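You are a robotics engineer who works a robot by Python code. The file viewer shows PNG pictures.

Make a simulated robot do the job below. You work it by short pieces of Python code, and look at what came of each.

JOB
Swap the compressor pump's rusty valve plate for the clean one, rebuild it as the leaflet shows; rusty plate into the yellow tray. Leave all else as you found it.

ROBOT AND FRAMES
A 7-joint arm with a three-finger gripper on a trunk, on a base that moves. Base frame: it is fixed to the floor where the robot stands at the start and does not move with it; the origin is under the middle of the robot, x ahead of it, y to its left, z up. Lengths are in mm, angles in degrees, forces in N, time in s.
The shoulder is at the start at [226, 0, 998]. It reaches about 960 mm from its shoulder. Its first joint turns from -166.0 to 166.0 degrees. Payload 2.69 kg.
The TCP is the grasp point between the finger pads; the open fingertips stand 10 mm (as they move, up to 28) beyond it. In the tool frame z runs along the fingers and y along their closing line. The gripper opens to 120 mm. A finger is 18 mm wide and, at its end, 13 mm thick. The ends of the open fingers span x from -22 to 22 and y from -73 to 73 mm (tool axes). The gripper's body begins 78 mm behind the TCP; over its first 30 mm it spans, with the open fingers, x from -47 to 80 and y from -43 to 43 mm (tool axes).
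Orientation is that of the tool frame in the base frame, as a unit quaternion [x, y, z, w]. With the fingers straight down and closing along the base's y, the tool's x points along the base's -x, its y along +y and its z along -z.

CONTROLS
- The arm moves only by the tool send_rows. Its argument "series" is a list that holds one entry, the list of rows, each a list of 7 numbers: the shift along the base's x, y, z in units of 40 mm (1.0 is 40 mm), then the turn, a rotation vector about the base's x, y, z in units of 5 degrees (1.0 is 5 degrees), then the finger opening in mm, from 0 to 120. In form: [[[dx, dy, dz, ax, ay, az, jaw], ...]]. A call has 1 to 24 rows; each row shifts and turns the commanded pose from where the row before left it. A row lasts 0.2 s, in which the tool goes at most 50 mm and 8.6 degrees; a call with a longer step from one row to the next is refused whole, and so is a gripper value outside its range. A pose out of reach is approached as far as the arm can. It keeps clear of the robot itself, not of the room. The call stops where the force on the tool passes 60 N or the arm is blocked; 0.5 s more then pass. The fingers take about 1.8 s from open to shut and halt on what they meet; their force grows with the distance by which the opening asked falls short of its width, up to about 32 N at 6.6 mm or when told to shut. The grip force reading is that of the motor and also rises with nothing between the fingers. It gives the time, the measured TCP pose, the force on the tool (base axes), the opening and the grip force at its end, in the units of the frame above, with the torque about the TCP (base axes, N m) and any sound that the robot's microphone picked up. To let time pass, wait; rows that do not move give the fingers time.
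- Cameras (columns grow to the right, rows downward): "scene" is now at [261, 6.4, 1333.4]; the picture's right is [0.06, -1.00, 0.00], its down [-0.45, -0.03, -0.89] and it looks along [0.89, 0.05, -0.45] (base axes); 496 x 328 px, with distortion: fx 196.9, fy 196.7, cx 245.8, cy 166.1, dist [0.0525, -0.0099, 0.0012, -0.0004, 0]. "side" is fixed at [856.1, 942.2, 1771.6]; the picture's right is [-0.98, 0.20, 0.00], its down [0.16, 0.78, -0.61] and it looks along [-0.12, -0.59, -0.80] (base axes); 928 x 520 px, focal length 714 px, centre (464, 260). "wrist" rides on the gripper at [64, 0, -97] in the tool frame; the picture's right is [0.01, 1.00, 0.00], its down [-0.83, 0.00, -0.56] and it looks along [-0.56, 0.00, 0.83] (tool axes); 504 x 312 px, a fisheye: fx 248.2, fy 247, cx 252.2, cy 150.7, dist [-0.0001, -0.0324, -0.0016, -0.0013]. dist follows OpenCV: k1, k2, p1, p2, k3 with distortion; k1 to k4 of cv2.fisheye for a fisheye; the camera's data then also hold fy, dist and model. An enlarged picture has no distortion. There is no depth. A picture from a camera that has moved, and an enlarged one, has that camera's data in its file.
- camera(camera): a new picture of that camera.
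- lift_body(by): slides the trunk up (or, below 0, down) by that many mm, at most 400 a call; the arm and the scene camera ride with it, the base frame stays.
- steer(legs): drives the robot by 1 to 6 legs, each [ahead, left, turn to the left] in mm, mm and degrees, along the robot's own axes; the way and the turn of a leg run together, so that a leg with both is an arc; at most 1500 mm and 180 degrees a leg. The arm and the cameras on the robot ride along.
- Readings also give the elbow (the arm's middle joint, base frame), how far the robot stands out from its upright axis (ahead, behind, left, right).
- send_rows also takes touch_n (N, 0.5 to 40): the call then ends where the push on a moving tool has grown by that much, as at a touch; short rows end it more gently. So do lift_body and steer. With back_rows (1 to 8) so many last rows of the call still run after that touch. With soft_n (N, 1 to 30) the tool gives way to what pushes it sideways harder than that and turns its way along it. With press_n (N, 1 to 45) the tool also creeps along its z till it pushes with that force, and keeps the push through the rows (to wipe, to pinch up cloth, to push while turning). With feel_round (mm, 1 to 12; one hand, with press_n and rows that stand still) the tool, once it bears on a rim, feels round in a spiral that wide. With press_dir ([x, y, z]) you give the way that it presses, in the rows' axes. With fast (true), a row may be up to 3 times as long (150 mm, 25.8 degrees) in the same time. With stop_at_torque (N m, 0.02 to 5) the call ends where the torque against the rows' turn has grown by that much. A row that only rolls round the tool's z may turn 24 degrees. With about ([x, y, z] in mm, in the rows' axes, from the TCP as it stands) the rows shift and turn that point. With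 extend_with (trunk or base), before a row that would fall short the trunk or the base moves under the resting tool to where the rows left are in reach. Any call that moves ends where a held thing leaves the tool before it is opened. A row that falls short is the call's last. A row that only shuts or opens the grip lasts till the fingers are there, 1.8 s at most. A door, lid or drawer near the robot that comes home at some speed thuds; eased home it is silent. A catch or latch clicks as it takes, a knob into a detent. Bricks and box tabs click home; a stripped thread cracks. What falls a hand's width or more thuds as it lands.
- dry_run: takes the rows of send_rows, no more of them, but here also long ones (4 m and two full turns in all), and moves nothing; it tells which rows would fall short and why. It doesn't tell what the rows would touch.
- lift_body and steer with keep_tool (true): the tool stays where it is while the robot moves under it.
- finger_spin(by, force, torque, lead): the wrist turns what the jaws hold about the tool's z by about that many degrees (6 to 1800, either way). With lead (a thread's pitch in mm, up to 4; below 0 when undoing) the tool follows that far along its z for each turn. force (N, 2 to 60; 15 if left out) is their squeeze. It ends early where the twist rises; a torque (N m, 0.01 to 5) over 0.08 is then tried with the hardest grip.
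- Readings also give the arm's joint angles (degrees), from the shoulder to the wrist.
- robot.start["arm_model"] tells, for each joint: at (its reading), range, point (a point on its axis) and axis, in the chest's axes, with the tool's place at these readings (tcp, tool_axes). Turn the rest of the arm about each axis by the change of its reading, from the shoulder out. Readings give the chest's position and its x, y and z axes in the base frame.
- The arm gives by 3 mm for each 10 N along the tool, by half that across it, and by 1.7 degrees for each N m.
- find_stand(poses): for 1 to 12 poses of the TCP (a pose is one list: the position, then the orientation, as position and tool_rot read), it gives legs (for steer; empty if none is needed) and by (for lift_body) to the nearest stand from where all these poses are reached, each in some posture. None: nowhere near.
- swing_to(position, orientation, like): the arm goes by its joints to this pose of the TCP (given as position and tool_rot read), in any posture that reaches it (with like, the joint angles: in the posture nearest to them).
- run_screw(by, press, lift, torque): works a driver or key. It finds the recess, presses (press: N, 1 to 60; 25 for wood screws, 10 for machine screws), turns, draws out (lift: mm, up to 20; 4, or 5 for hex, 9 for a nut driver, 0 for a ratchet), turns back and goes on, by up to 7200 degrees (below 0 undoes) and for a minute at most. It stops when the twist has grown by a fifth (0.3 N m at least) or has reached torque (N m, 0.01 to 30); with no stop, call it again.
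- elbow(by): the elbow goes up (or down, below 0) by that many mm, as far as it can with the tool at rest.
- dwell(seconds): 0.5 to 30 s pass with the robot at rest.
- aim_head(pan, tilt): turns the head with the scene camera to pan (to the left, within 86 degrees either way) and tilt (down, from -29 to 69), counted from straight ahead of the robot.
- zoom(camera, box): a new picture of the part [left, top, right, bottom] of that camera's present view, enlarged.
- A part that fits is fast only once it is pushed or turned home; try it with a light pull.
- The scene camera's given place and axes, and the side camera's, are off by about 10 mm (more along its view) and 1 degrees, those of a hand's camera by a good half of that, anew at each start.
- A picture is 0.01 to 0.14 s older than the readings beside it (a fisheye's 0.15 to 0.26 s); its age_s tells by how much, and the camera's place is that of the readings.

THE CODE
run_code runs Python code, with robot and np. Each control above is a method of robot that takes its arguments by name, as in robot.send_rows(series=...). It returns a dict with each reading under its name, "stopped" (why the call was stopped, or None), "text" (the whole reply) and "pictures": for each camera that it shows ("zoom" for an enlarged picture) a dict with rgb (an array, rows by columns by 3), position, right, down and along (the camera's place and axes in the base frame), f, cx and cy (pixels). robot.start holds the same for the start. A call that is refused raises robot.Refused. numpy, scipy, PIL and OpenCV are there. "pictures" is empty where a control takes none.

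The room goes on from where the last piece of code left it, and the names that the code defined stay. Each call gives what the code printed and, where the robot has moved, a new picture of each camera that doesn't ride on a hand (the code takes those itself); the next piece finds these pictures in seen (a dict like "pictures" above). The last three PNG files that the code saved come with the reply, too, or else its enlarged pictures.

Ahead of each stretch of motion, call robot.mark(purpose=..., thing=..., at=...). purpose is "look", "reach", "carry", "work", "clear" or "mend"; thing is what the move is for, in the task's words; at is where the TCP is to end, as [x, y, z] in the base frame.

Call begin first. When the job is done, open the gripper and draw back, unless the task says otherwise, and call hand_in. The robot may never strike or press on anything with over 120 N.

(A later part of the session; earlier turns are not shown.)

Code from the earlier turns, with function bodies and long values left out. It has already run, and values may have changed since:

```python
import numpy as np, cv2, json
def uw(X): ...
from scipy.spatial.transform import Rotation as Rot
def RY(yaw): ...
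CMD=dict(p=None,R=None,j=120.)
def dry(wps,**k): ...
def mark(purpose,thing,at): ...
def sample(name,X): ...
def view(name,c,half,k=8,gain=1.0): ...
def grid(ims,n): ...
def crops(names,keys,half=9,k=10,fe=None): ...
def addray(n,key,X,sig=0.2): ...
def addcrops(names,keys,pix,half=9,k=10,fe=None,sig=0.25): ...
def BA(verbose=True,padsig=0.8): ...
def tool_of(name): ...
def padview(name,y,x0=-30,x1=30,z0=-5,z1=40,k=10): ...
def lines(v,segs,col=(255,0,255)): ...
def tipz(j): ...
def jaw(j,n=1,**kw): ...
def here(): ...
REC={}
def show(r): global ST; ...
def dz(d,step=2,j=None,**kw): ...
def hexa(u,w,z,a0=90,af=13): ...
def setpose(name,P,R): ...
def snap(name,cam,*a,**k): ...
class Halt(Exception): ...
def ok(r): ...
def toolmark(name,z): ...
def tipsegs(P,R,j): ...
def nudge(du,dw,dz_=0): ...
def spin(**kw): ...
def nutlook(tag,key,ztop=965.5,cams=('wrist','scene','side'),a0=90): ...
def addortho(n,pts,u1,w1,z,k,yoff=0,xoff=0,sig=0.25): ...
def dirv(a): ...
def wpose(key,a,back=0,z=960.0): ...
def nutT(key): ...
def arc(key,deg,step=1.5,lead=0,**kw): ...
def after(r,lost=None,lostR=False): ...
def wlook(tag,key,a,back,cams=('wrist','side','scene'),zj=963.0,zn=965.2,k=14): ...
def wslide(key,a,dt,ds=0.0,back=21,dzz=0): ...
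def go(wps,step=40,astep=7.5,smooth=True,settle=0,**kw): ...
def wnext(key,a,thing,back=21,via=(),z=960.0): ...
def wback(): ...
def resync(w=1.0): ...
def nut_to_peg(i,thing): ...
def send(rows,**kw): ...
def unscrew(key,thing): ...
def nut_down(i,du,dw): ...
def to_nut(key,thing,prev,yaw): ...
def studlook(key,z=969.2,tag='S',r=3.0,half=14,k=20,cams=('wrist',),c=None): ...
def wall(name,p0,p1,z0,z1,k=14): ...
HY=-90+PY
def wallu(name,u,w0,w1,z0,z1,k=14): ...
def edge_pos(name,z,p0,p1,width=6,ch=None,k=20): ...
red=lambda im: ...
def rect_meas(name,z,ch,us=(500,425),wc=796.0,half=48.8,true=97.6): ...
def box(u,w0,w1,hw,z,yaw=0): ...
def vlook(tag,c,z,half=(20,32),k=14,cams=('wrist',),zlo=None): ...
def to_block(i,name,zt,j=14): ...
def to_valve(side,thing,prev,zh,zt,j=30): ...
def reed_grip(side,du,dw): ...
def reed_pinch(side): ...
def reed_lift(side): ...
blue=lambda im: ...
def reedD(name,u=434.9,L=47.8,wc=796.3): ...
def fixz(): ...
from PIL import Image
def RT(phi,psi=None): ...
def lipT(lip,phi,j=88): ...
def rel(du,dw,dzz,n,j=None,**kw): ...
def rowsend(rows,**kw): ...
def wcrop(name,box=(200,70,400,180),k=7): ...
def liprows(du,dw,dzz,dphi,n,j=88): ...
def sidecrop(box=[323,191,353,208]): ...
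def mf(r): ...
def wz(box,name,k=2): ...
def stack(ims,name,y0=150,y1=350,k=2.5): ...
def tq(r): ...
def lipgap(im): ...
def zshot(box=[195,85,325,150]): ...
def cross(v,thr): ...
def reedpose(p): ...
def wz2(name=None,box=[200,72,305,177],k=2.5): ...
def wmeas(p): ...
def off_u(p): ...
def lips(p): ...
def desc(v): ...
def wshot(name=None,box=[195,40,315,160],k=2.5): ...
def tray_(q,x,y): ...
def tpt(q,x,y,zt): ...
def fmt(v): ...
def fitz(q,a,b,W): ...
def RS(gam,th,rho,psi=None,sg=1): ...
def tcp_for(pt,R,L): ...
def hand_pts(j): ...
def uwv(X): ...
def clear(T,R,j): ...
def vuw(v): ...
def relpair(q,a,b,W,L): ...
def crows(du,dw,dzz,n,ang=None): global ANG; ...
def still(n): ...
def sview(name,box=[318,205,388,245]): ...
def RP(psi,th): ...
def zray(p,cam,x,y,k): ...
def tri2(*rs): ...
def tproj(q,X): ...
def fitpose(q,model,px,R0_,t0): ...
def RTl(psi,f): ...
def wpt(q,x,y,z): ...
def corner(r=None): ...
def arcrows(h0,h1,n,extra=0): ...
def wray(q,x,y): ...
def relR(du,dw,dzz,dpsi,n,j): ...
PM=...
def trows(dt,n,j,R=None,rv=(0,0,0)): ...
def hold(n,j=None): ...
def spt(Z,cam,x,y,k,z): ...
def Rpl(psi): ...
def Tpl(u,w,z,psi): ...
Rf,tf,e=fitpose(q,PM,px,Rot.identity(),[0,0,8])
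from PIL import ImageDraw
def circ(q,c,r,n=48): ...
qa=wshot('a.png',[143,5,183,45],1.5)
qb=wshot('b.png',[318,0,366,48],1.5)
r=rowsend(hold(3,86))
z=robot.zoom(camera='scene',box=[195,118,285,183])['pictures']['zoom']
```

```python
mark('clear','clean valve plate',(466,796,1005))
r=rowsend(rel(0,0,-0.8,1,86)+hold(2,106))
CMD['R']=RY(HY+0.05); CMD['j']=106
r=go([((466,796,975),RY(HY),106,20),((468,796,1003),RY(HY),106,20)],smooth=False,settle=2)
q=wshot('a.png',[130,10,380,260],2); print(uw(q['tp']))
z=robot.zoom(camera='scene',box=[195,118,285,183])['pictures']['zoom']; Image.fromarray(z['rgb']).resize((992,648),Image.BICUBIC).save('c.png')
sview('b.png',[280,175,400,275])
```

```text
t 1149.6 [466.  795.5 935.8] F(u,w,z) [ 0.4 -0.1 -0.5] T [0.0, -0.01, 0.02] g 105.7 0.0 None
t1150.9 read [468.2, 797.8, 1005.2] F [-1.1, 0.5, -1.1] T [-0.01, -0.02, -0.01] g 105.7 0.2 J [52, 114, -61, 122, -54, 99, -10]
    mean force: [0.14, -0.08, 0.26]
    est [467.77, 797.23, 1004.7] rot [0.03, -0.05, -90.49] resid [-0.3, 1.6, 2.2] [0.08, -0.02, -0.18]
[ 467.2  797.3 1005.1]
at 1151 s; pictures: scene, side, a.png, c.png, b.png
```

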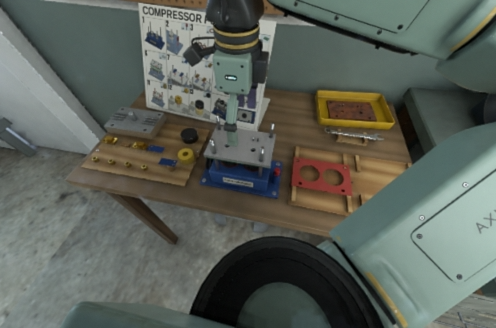

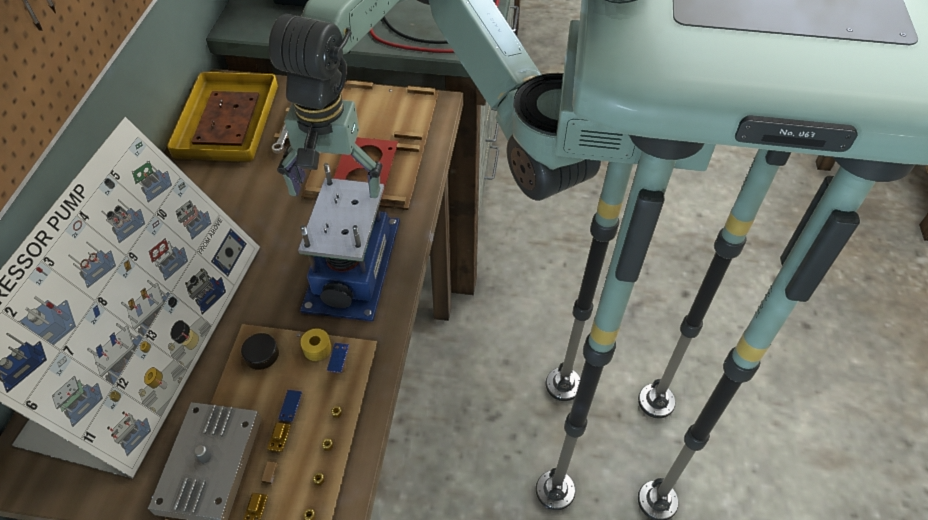

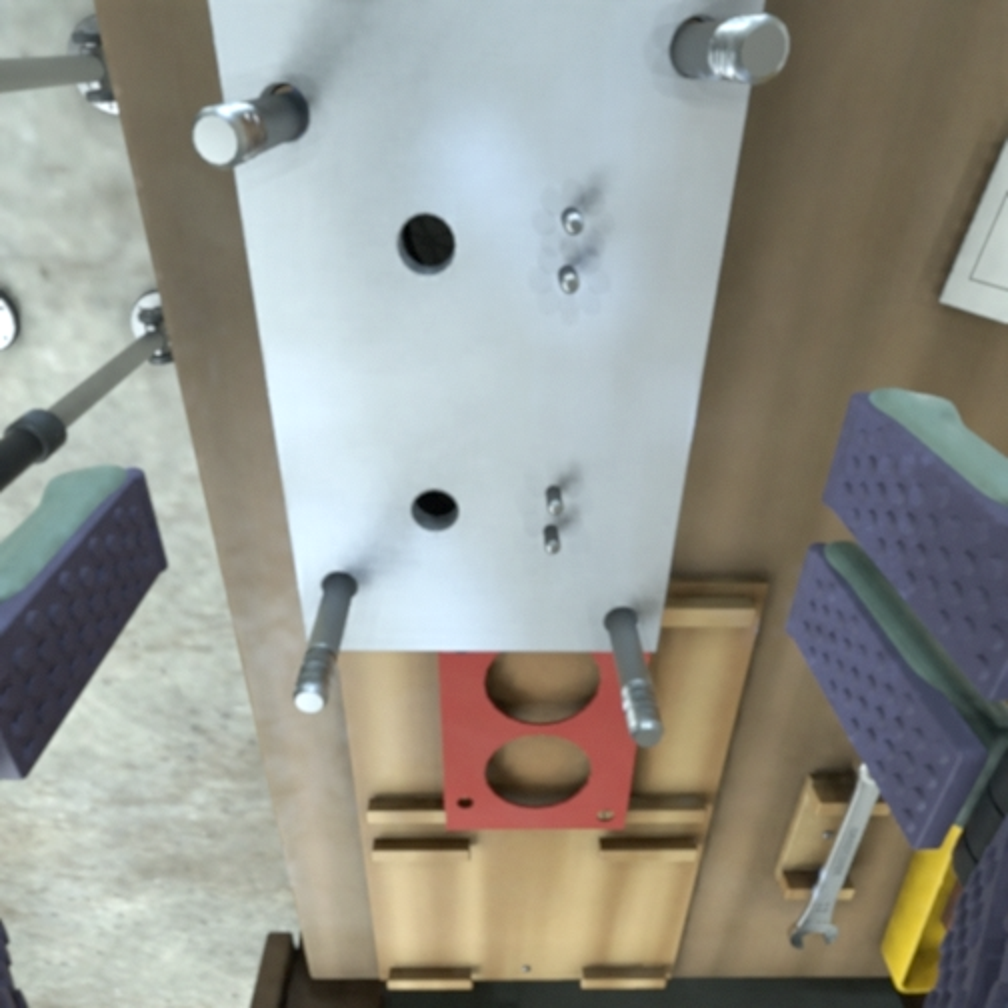

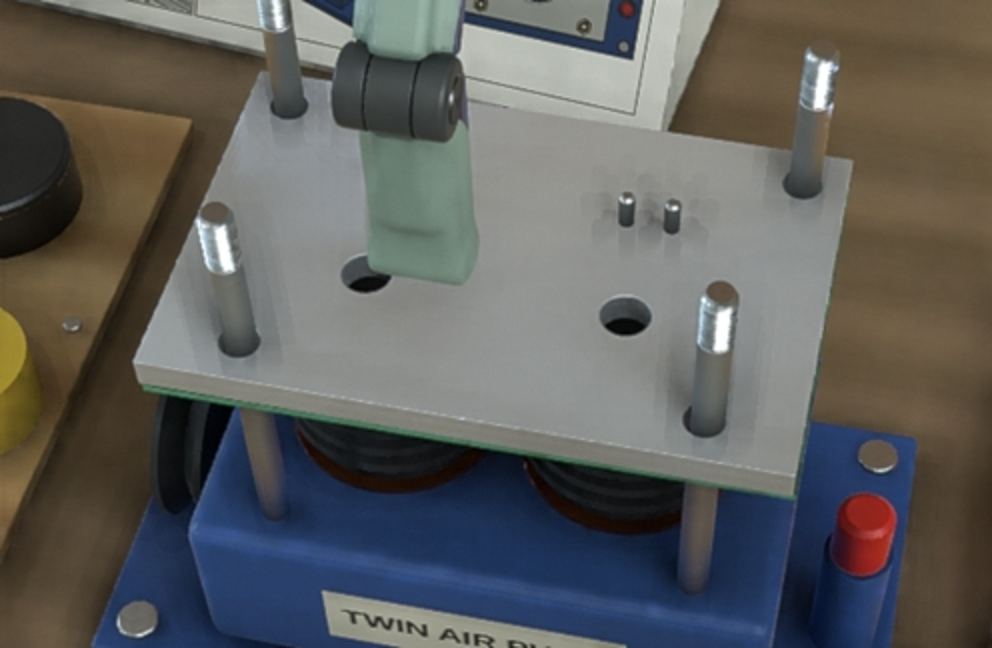

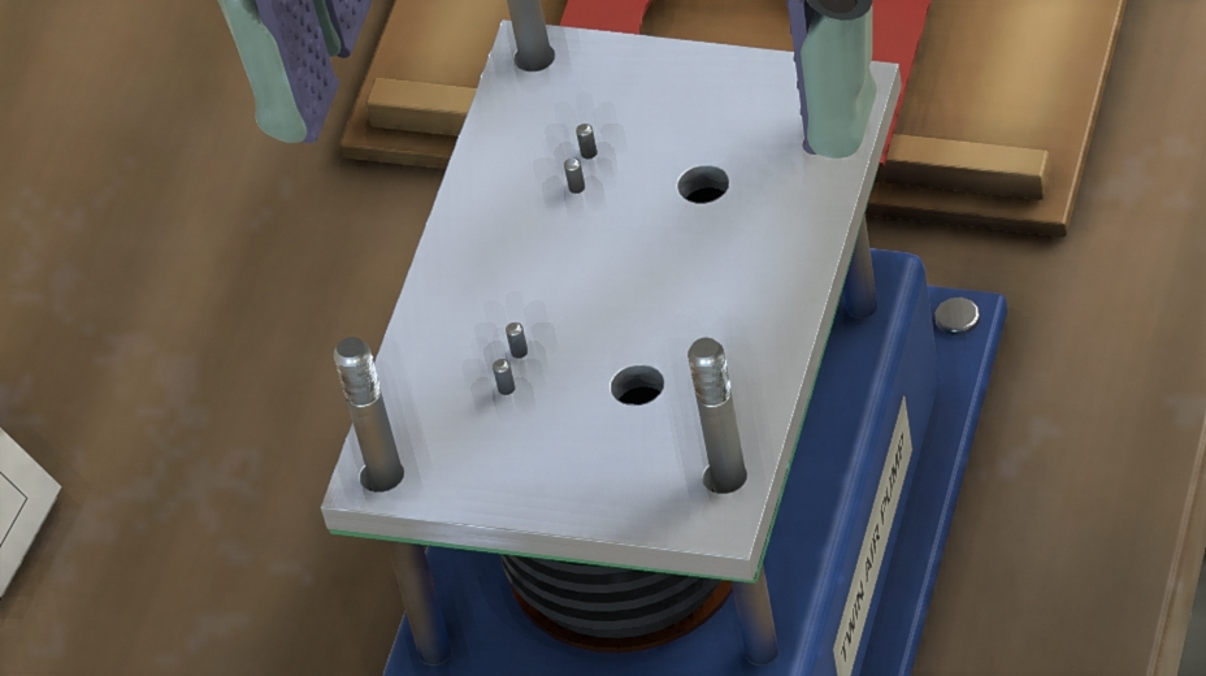

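```python
PIN=[wpt(q,x,y,935.3) for x,y in [(574,222),(570,281),(555,509),(552,548)]]; print([fmt(p) for p in PIN])
print([fmt(wpt(q,x,y,969.2)) for x,y in [(217,140),(310,703),(763,48),(648,733)]])
mark('reach','right reed',(736.5,821.8,840))
wps=[((600,808,1003),RY(HY),29,45),((715,820,925),RY(HY),29,42),((736.5,821.8,880),RY(HY),29,25),((736.5,821.8,858),RY(HY),29,12)]
r=go(wps,settle=3)
q=wshot('a.png',[195,40,315,160],2); print(uw(q['tp']))
```

```text
['[502.02, 814.52, 935.30]', '[491.14, 814.35, 935.30]', '[439.28, 813.66, 935.30]', '[428.42, 813.40, 935.30]']
['[518.90, 758.74, 969.20]', '[409.43, 757.79, 969.20]', '[529.62, 835.42, 969.20]', '[399.16, 834.16, 969.20]']
t1154.2 read [735.4, 821.1, 854.7] F [0.6, -0.4, 0.4] T [0.01, 0.03, -0.05] g 29.2 0.2 J [3, 104, -88, 101, -76, 90, 8]
    mean force: [-0.43, 0.08, 0.21]
    est [735.49, 821.27, 856.16] rot [-0.09, 0.03, -90.47] resid [-1.4, -0.7, -2.6] [-0.12, -0.07, -0.17]
[734.7 821.  856.2]
at 1154 s; pictures: scene, side, a.png
```

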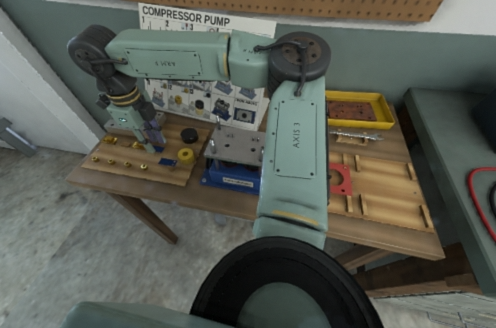

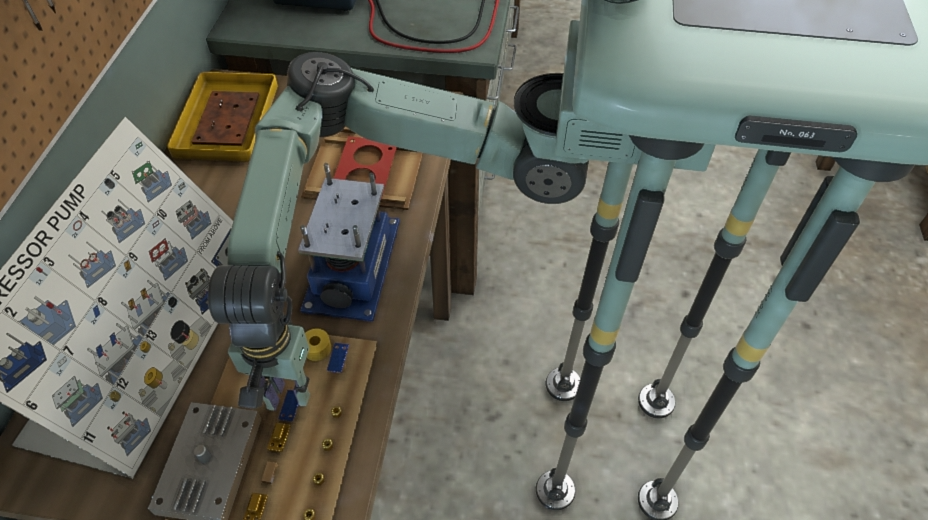

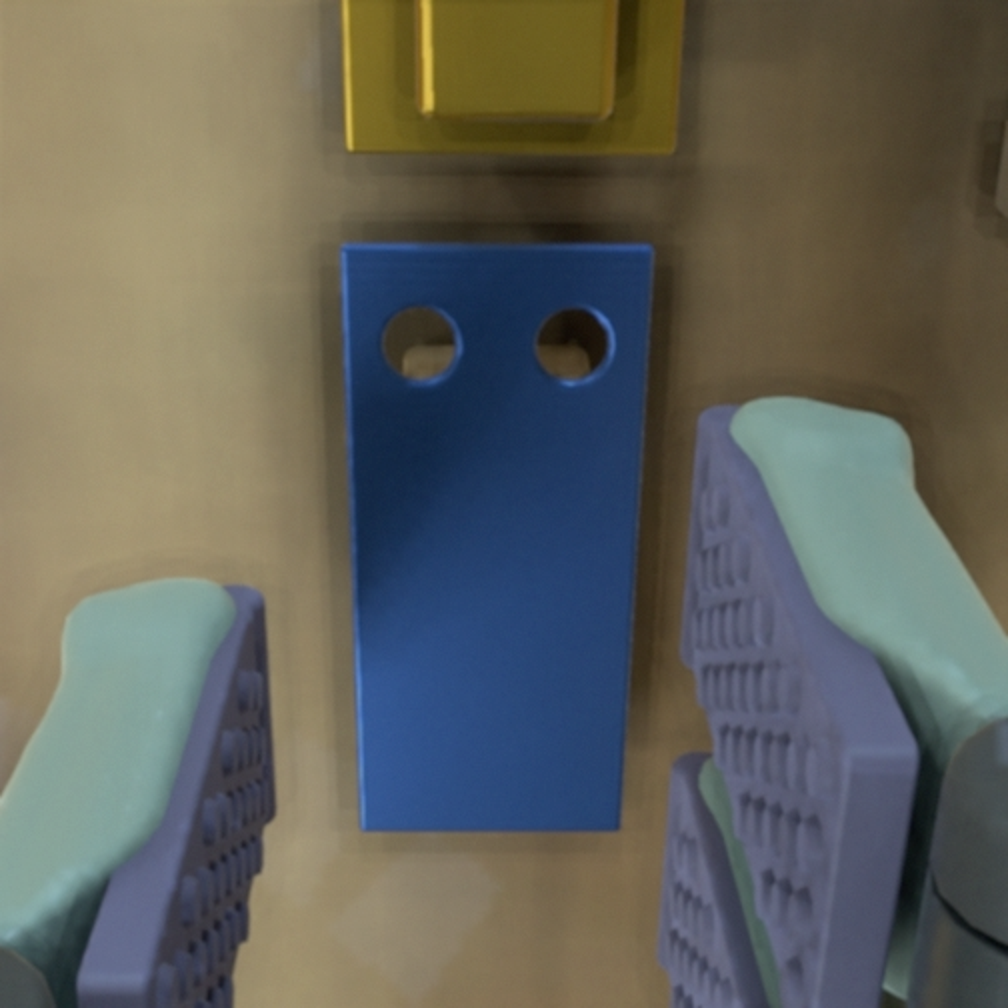

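```python
RM=np.array([[23.9,-11,0],[23.9,11,0],[-23.9,-11,0],[-23.9,11,0],[16.9,-5.5,0],[16.9,5.5,0]])
def reedfit(q,px,z0=26,M=RM,R0_=Rot.identity()):
    n=[i for i,p in enumerate(px) if p is not None]
    Rf,tf,e=fitpose(q,M[n],[px[i] for i in n],R0_,[0,0,z0]); print('rot',(R0_.inv()*Rf).as_rotvec(degrees=True),'t',tf,'e',round(e,2)); return Rf,tf
Rf,tf=reedfit(q,[(341,245),(655,246),(361,830),(621,830),(422,346),(575,346)],42)
r=rowsend(trows([tf[0]-3,tf[1],tf[2]-25.5-4],3,29)+trows([0,0,4],3,29),touch_n=3)
r=rowsend(hold(4,10))
q=wshot('a.png',[195,40,315,170],2)
```

```text
rot [ 0.3  0.3 -0. ] t [ 4.   1.7 43.3] e 1.16
t 1155.7 [737.9 822.5 838.4] F(u,w,z) [0.2 1.2 0.9] T [-0.01, 0.02, -0.01] g 29.2 0.0 None
t 1157.1 [737.9 822.4 838.2] F(u,w,z) [ 0.5 -1.   0.6] T [0.01, -0.02, 0.01] g 22.2 32.4 None
at 1157 s; pictures: scene, side, a.png
```

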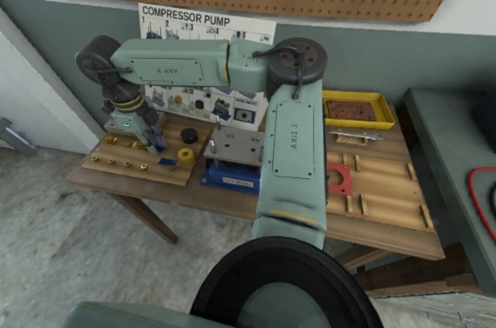

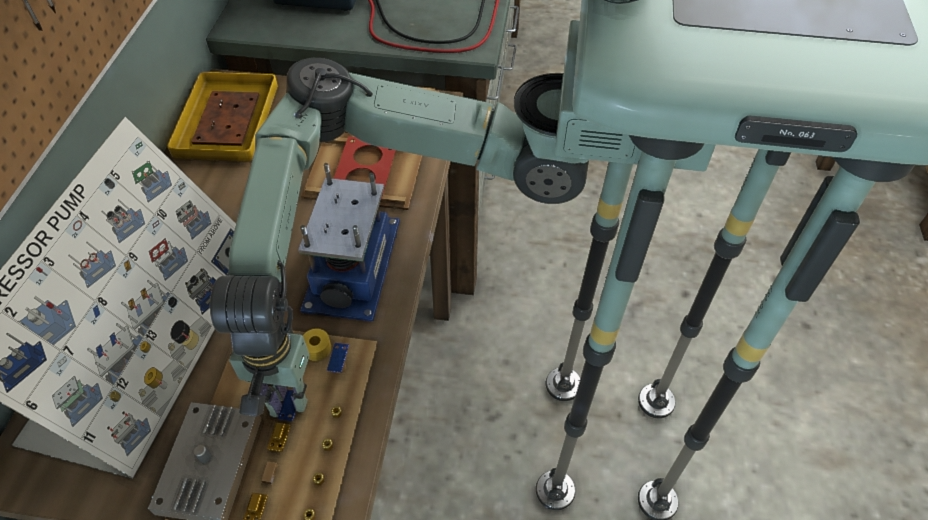

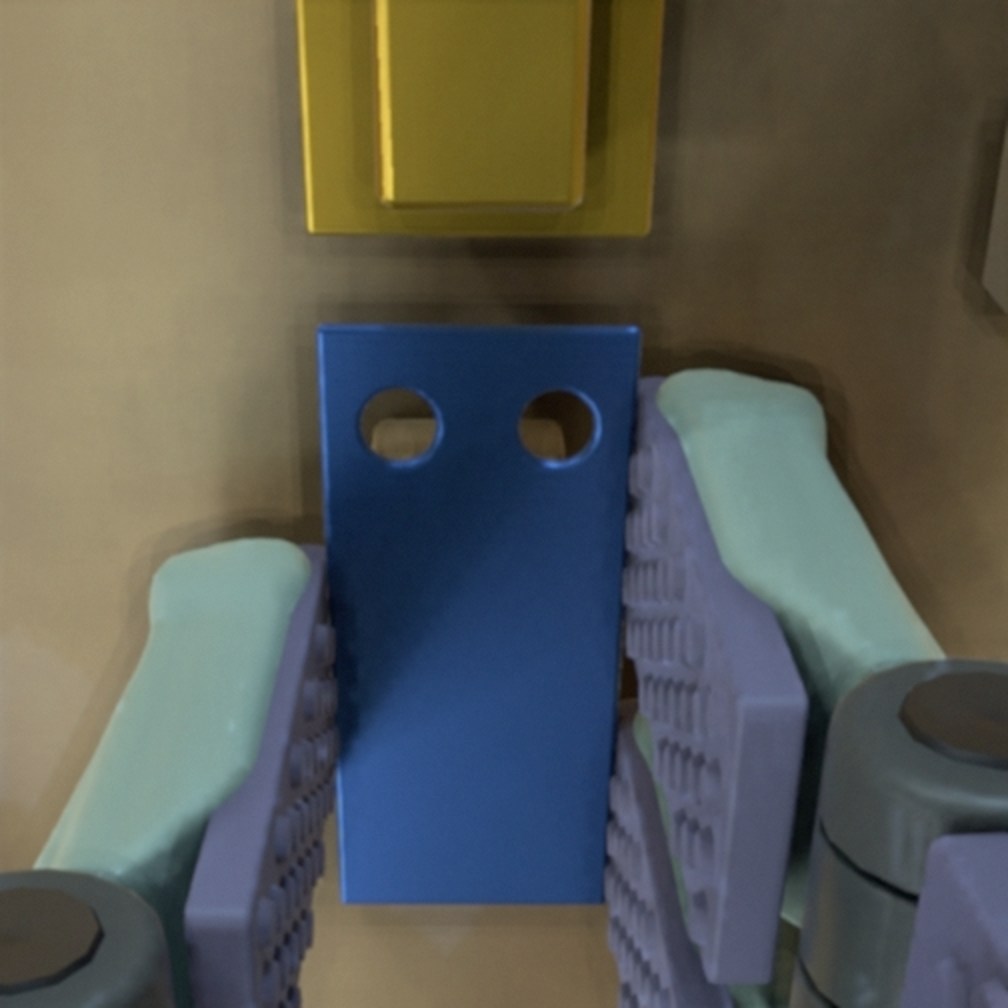

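```python
Rf,tf=reedfit(q,[(318,325),(641,327),(343,904),(603,904),(401,427),(559,428)],26)
HM=tf+Rf.apply([16.9,0,0])
PSR=-180-0.7
T=tcp_for((433.9,813.5,940),RY(PSR),HM); print(T, clear((T[0],T[1],955.5),RY(PSR),28))
CMD['R']=RY(HY); CMD['j']=10
mark('carry','right reed',(T[0],T[1],956))
wps=[((737,822,865),RY(HY),10,12),((712,819,935),RY(-95),10,28),((605,806,1010),RY(-128),10,34),((462,797,1013),RY(-174),10,34),((T[0],T[1],1000),RY(PSR),10,20),((T[0],T[1],975),RY(PSR),10,14),(T,RY(PSR),10,6)]
r=go(wps,astep=8,settle=3)
q=wshot('a.png',[215,50,295,130],2); print(uw(q['tp']))
sview('b.png',[315,178,375,222])
```

```text
rot [ 0.6 -0.7  0.3] t [ 1.8 -0.  25.8] e 2.36
(np.float64(434.1738643329991), np.float64(794.8221031942714), np.float64(966.0446861016891)) (8.5, -0.3)
t1162.3 read [433.0, 795.9, 967.0] F [-0.0, -0.4, 0.2] T [-0.01, 0.03, 0.0] g 22.2 31.7 J [59, 113, -64, 128, -56, 95, 75]
    est [433.11, 795.59, 967.29] rot [0.08, -0.05, 179.29] resid [-1.5, 1.1, 0.2] [-0.06, -0.09, -0.01]
t1163.2 read [432.9, 796.0, 967.1] F [-0.3, -0.1, 0.2] T [-0.03, 0.0, 0.0] g 22.2 32.0 J [59, 113, -64, 128, -56, 95, 75]
    mean force: [-0.01, 0.49, -0.16]
    est [433.11, 795.59, 966.17] rot [0.08, -0.05, 179.29] resid [-0.5, 0.3, 1.3] [-0.03, -0.04, -0.0]
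[432.3 795.9 967.9]
at 1163 s; pictures: scene, side, a.png, b.png
```

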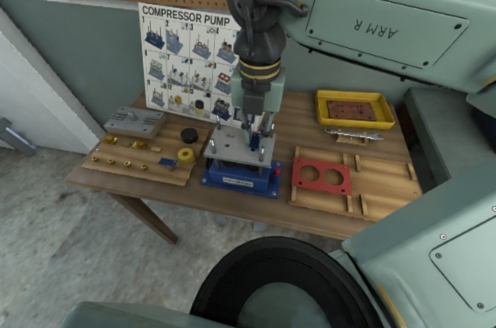

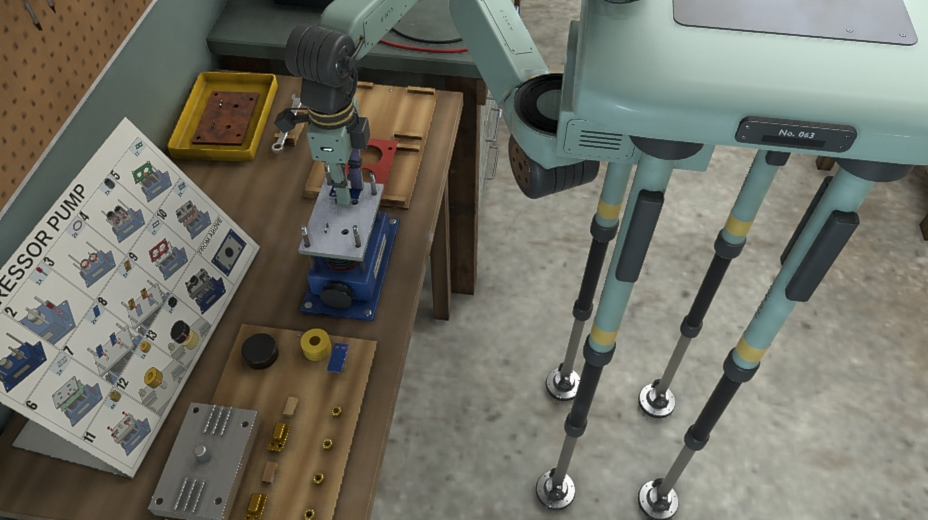

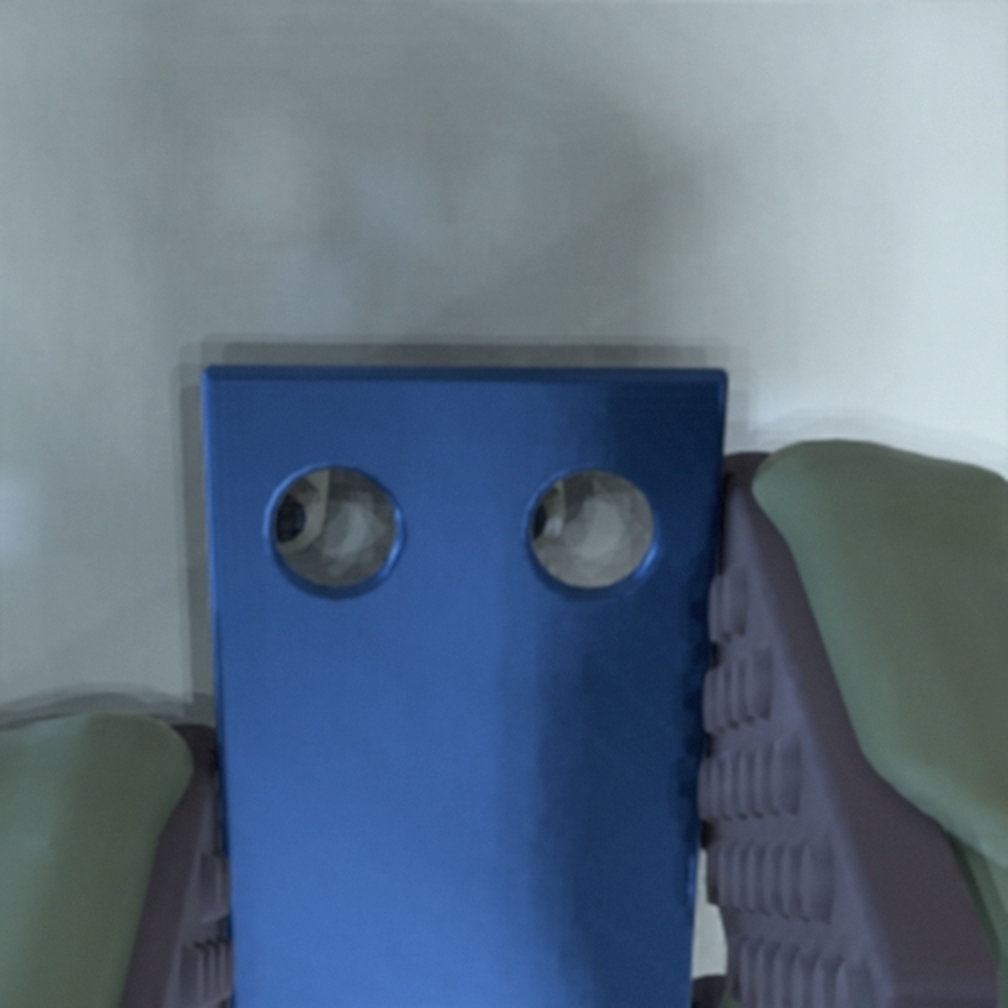

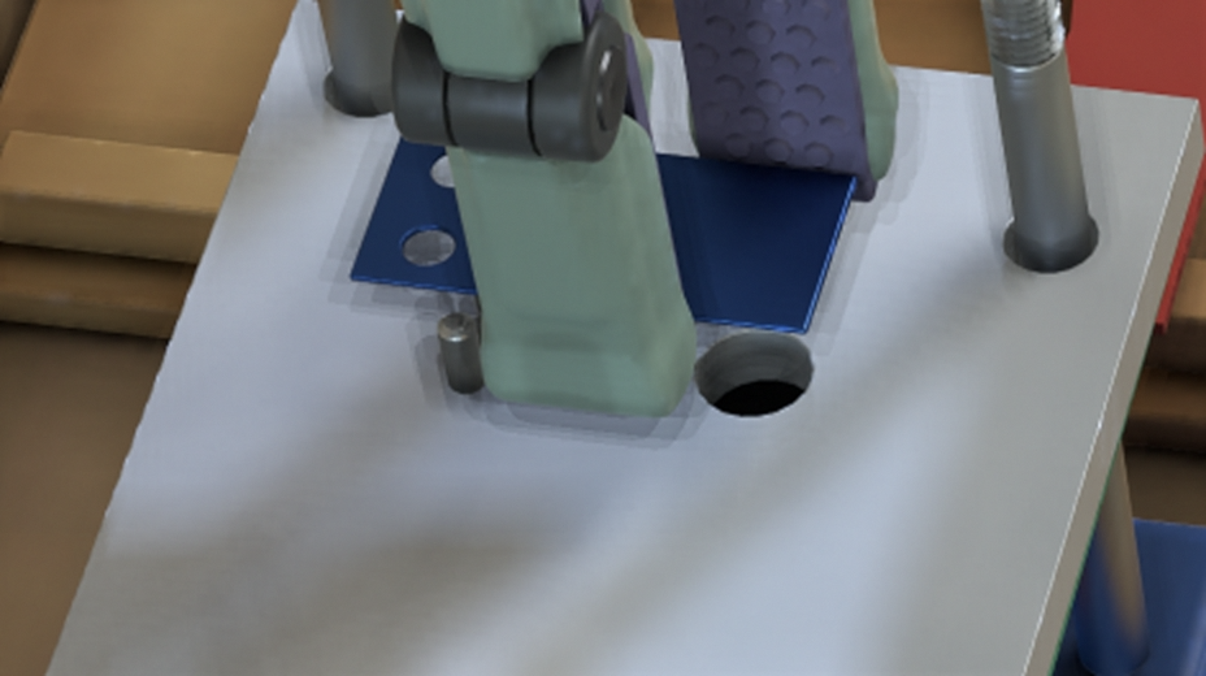

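```python
zh=HM[2]; zp=(q['tp'][2]+uw(CMD['p'])[2])/2-935.3
h=(tpt(q,334,531,zh)+tpt(q,592,533,zh))/2; p1,p2=tpt(q,287,521,zp),tpt(q,529,522,zp); p=(p1+p2)/2
print(h,p1,p2,'zp by spacing',fitz(q,(287,521),(529,522),11))
d=p-h; print(d)
r=rowsend(trows([d[0],d[1],d[2]-2.2],3,10,R=RY(PSR))+hold(3,10))
q=wshot('a.png',[215,50,295,130],2); print(uw(q['tp']))
```

```text
[18.7 -0.1 26. ] [17.1 -8.  31.7] [17.1  2.9 31.7] zp by spacing 32.4053315374455
[-1.6 -2.4  5.7]
t 1164.5 [436.5 793.1 962.9] F(u,w,z) [ 0.2  0.  -0.5] T [0.05, 0.0, -0.02] g 22.2 32.0 None
[434.  791.7 961.9]
at 1165 s; pictures: scene, side, a.png
```

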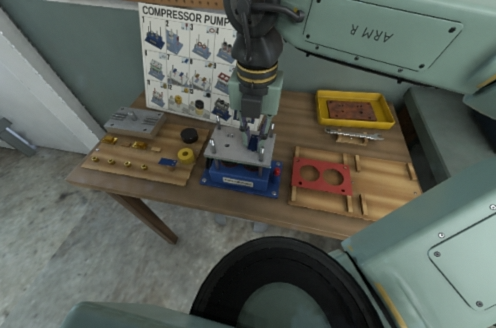

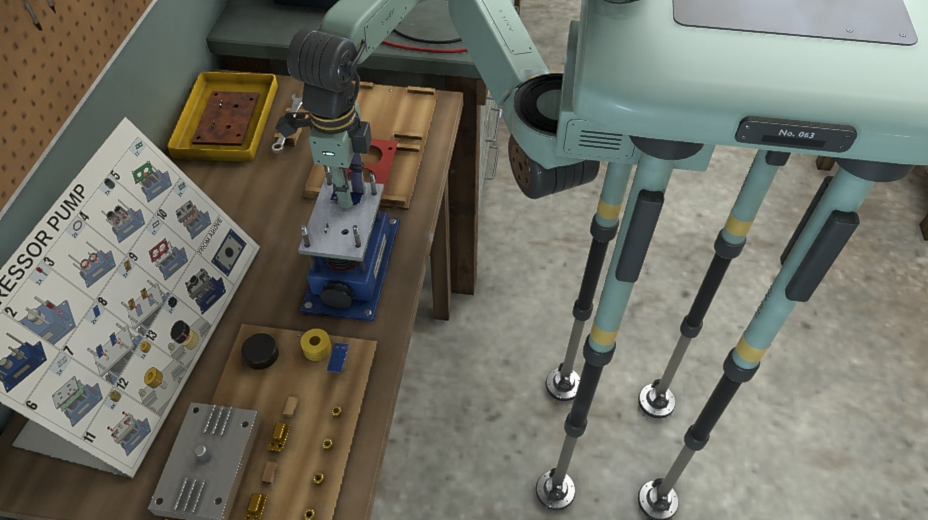

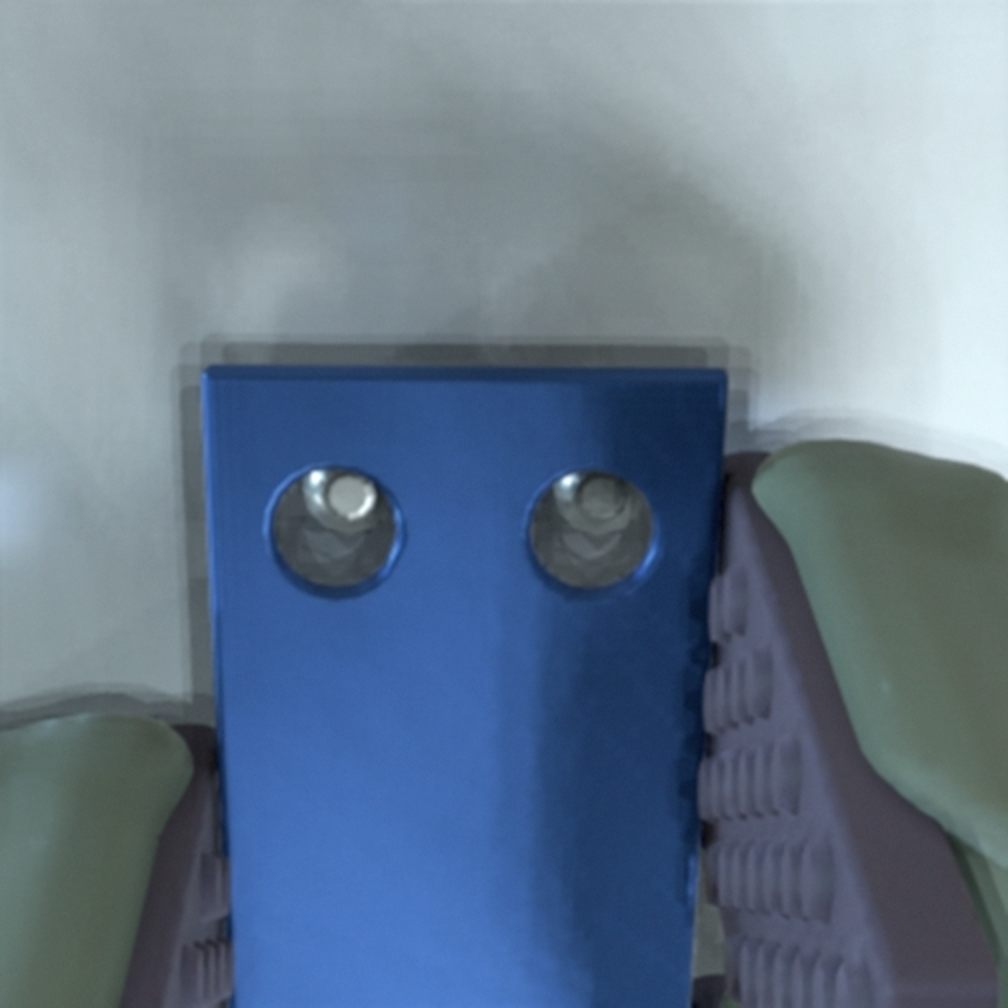

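```python
zp=zh+2.0
p=(tpt(q,347,495,zp)+tpt(q,600,496,zp))/2; d=p-h; print(d)
r=rowsend(trows([d[0],d[1],0.8],2,10,R=RY(PSR))+trows([0,0,7.5],8,10,R=RY(PSR)),touch_n=2.5)
r=rowsend(hold(3,10)); print(mf(r))
q=wshot('a.png',[215,50,295,130],2); print(uw(q['tp']))
sview('b.png',[320,185,370,218])
```

```text
[0.9 0.5 2. ]
t 1166.7 [435.9 794.9 959.3] F(u,w,z) [ 0.5 -0.2  0.2] T [0.0, 0.0, 0.02] g 22.2 31.7 stopped in row 9: the force on the tool changed by as much as was asked; the commanded pose now lies on the row's line, as far along as the tool got
t 1167.4 [436.  794.9 959.3] F(u,w,z) [-0.3  0.7 -0.7] T [-0.03, -0.04, 0.0] g 22.2 32.3 None
[-0.1 -0.  -0.2]
[434.3 794.9 959.7]
at 1167 s; pictures: scene, side, a.png, b.png
```

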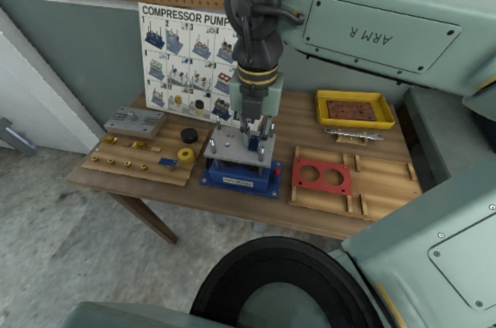

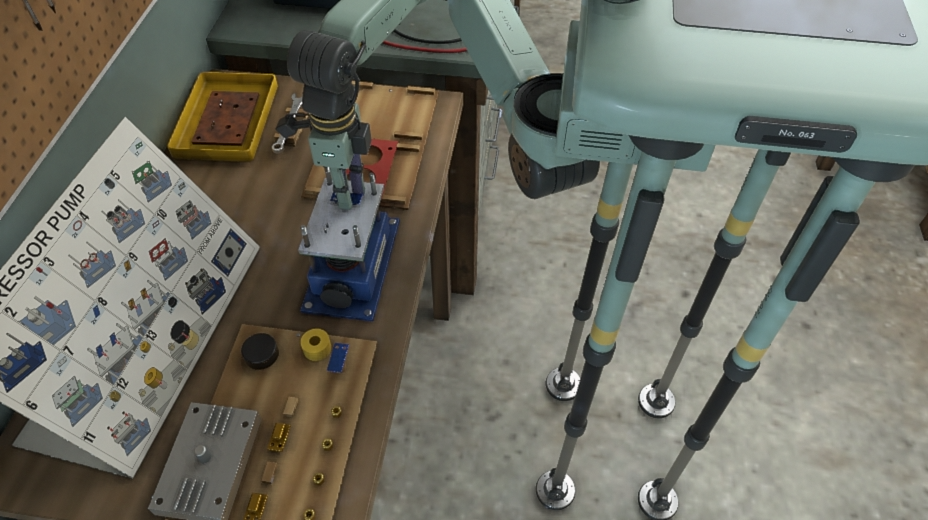

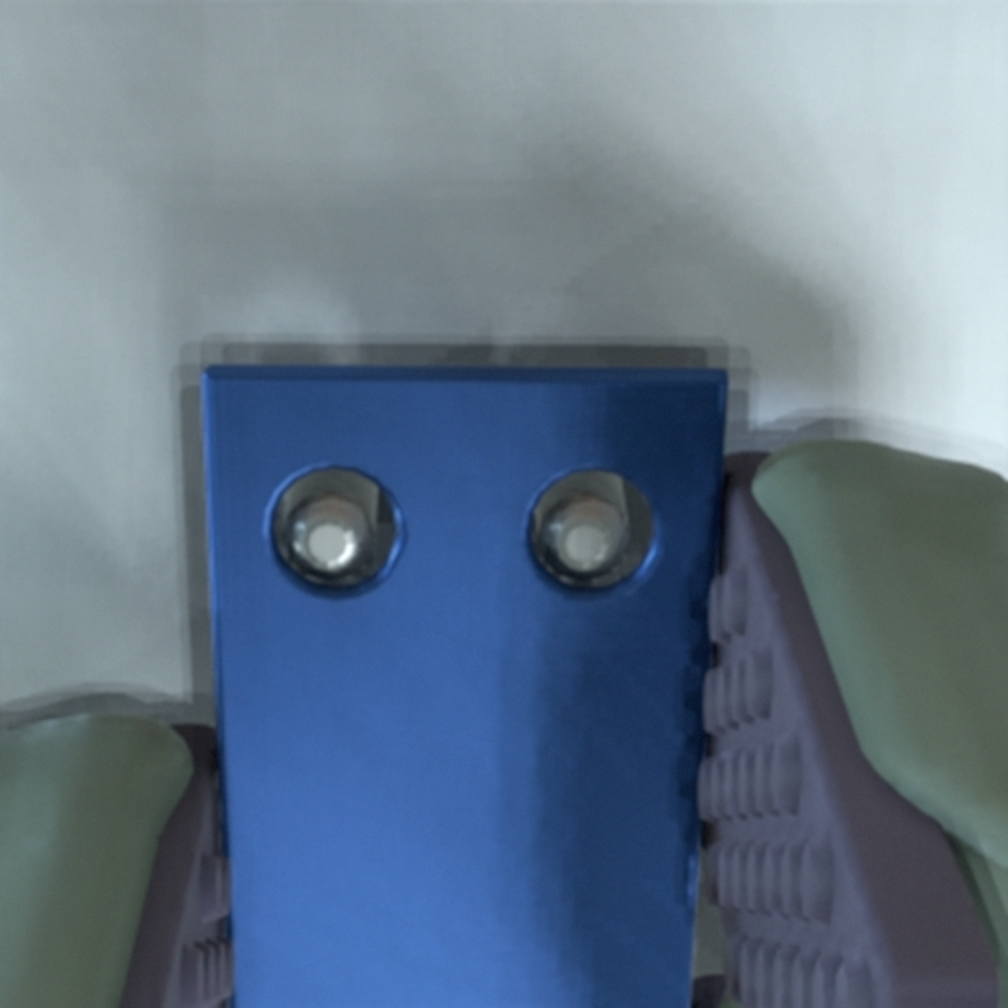

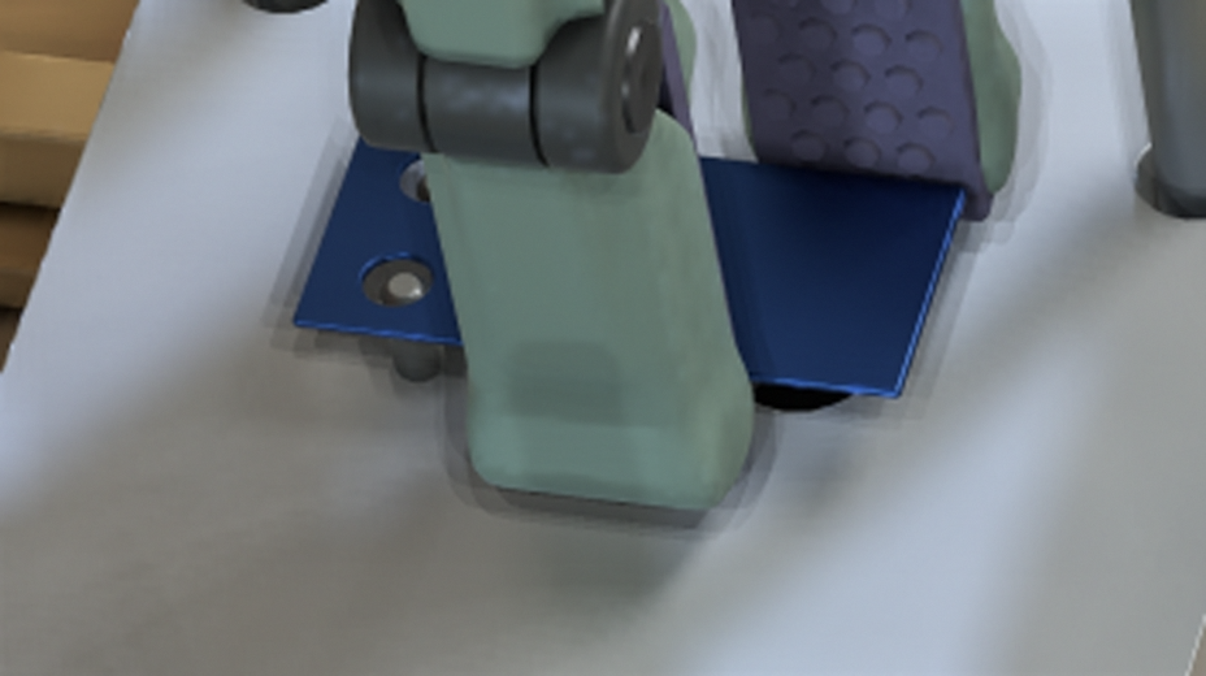

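```python
zp=zh+0.6
p=(tpt(q,329,546,zp)+tpt(q,584,547,zp))/2; d=p-h; print(d)
r=rowsend(trows([d[0],d[1],0],2,10,R=RY(PSR))+trows([0,0,6],8,10,R=RY(PSR)),touch_n=3)
r=rowsend(hold(3,10)); print(mf(r))
q=wshot('a.png',[215,50,295,130],2); print(uw(q['tp']))
sview('b.png',[320,185,370,218])
```

```text
[-0.9 -0.3  0.6]
t 1169.8 [435.4 793.5 955.1] F(u,w,z) [ 0.1 -0.8  0.4] T [0.03, 0.02, -0.02] g 22.2 31.8 stopped in row 9: the force on the tool changed by as much as was asked; the commanded pose now lies on the row's line, as far along as the tool got
t 1170.5 [435.4 793.5 955.1] F(u,w,z) [ 0.4  0.4 -0.1] T [-0.01, 0.01, -0.02] g 22.2 31.4 None
[0.1 0.2 0.1]
[434.7 792.9 955.3]
at 1171 s; pictures: scene, side, a.png, b.png
```

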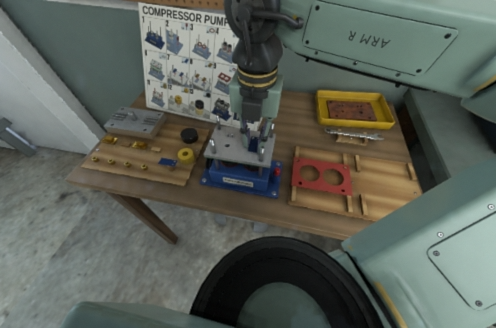

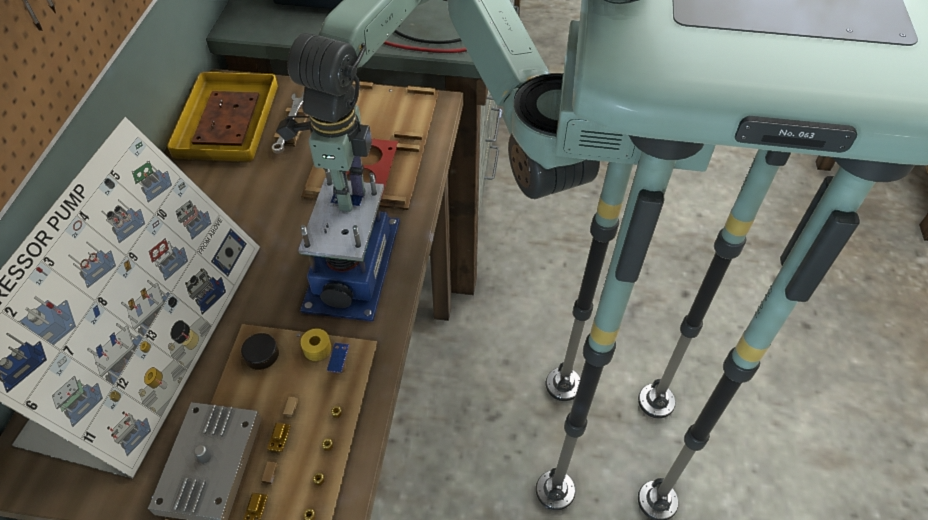

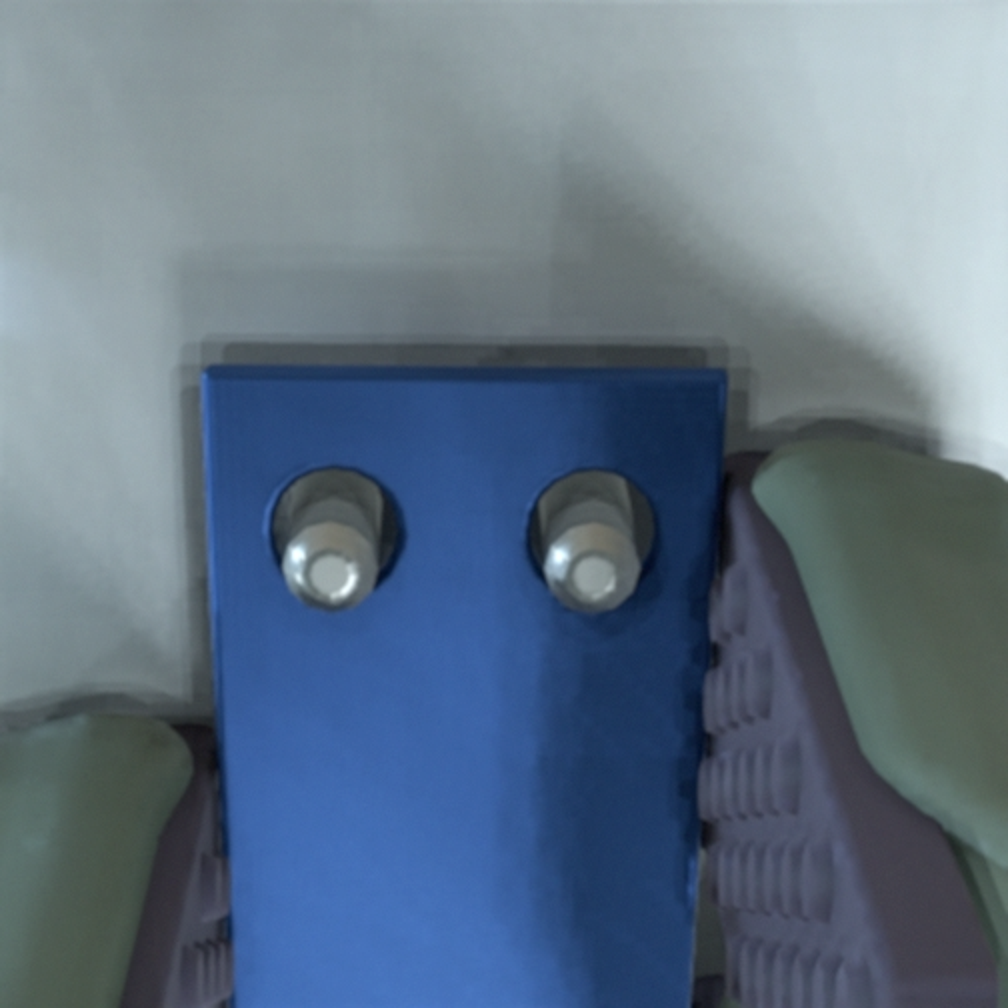

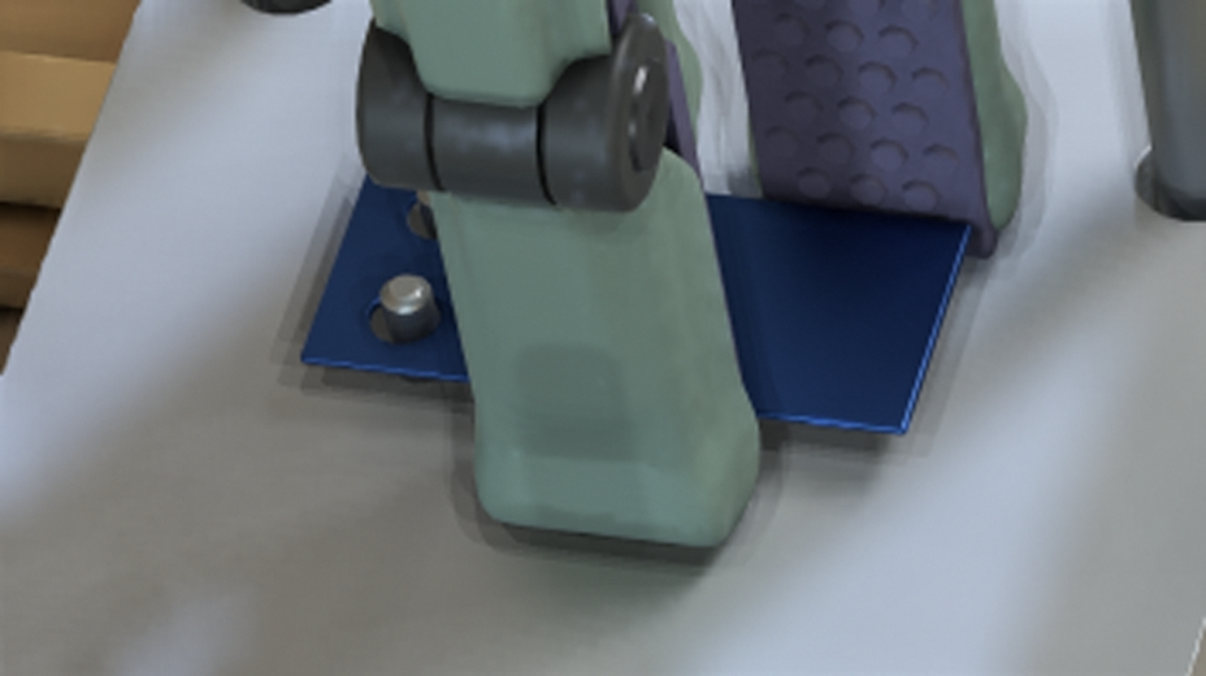

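```python
mark('clear','right reed',(435,794,1005))
r=rowsend(hold(3,27.5)+rel(0,0,18,2,27.5)+hold(2,27.5))
q=wshot('a.png',[195,40,315,160],2); print(uw(q['tp']))
sview('b.png',[320,185,370,218])
```

```text
t 1172.3 [436.3 795.6 971.4] F(u,w,z) [ 0.9  0.7 -0.7] T [0.05, 0.0, -0.04] g 26.8 0.1 None
[434.4 793.4 973. ]
at 1172 s; pictures: scene, side, a.png, b.png
```

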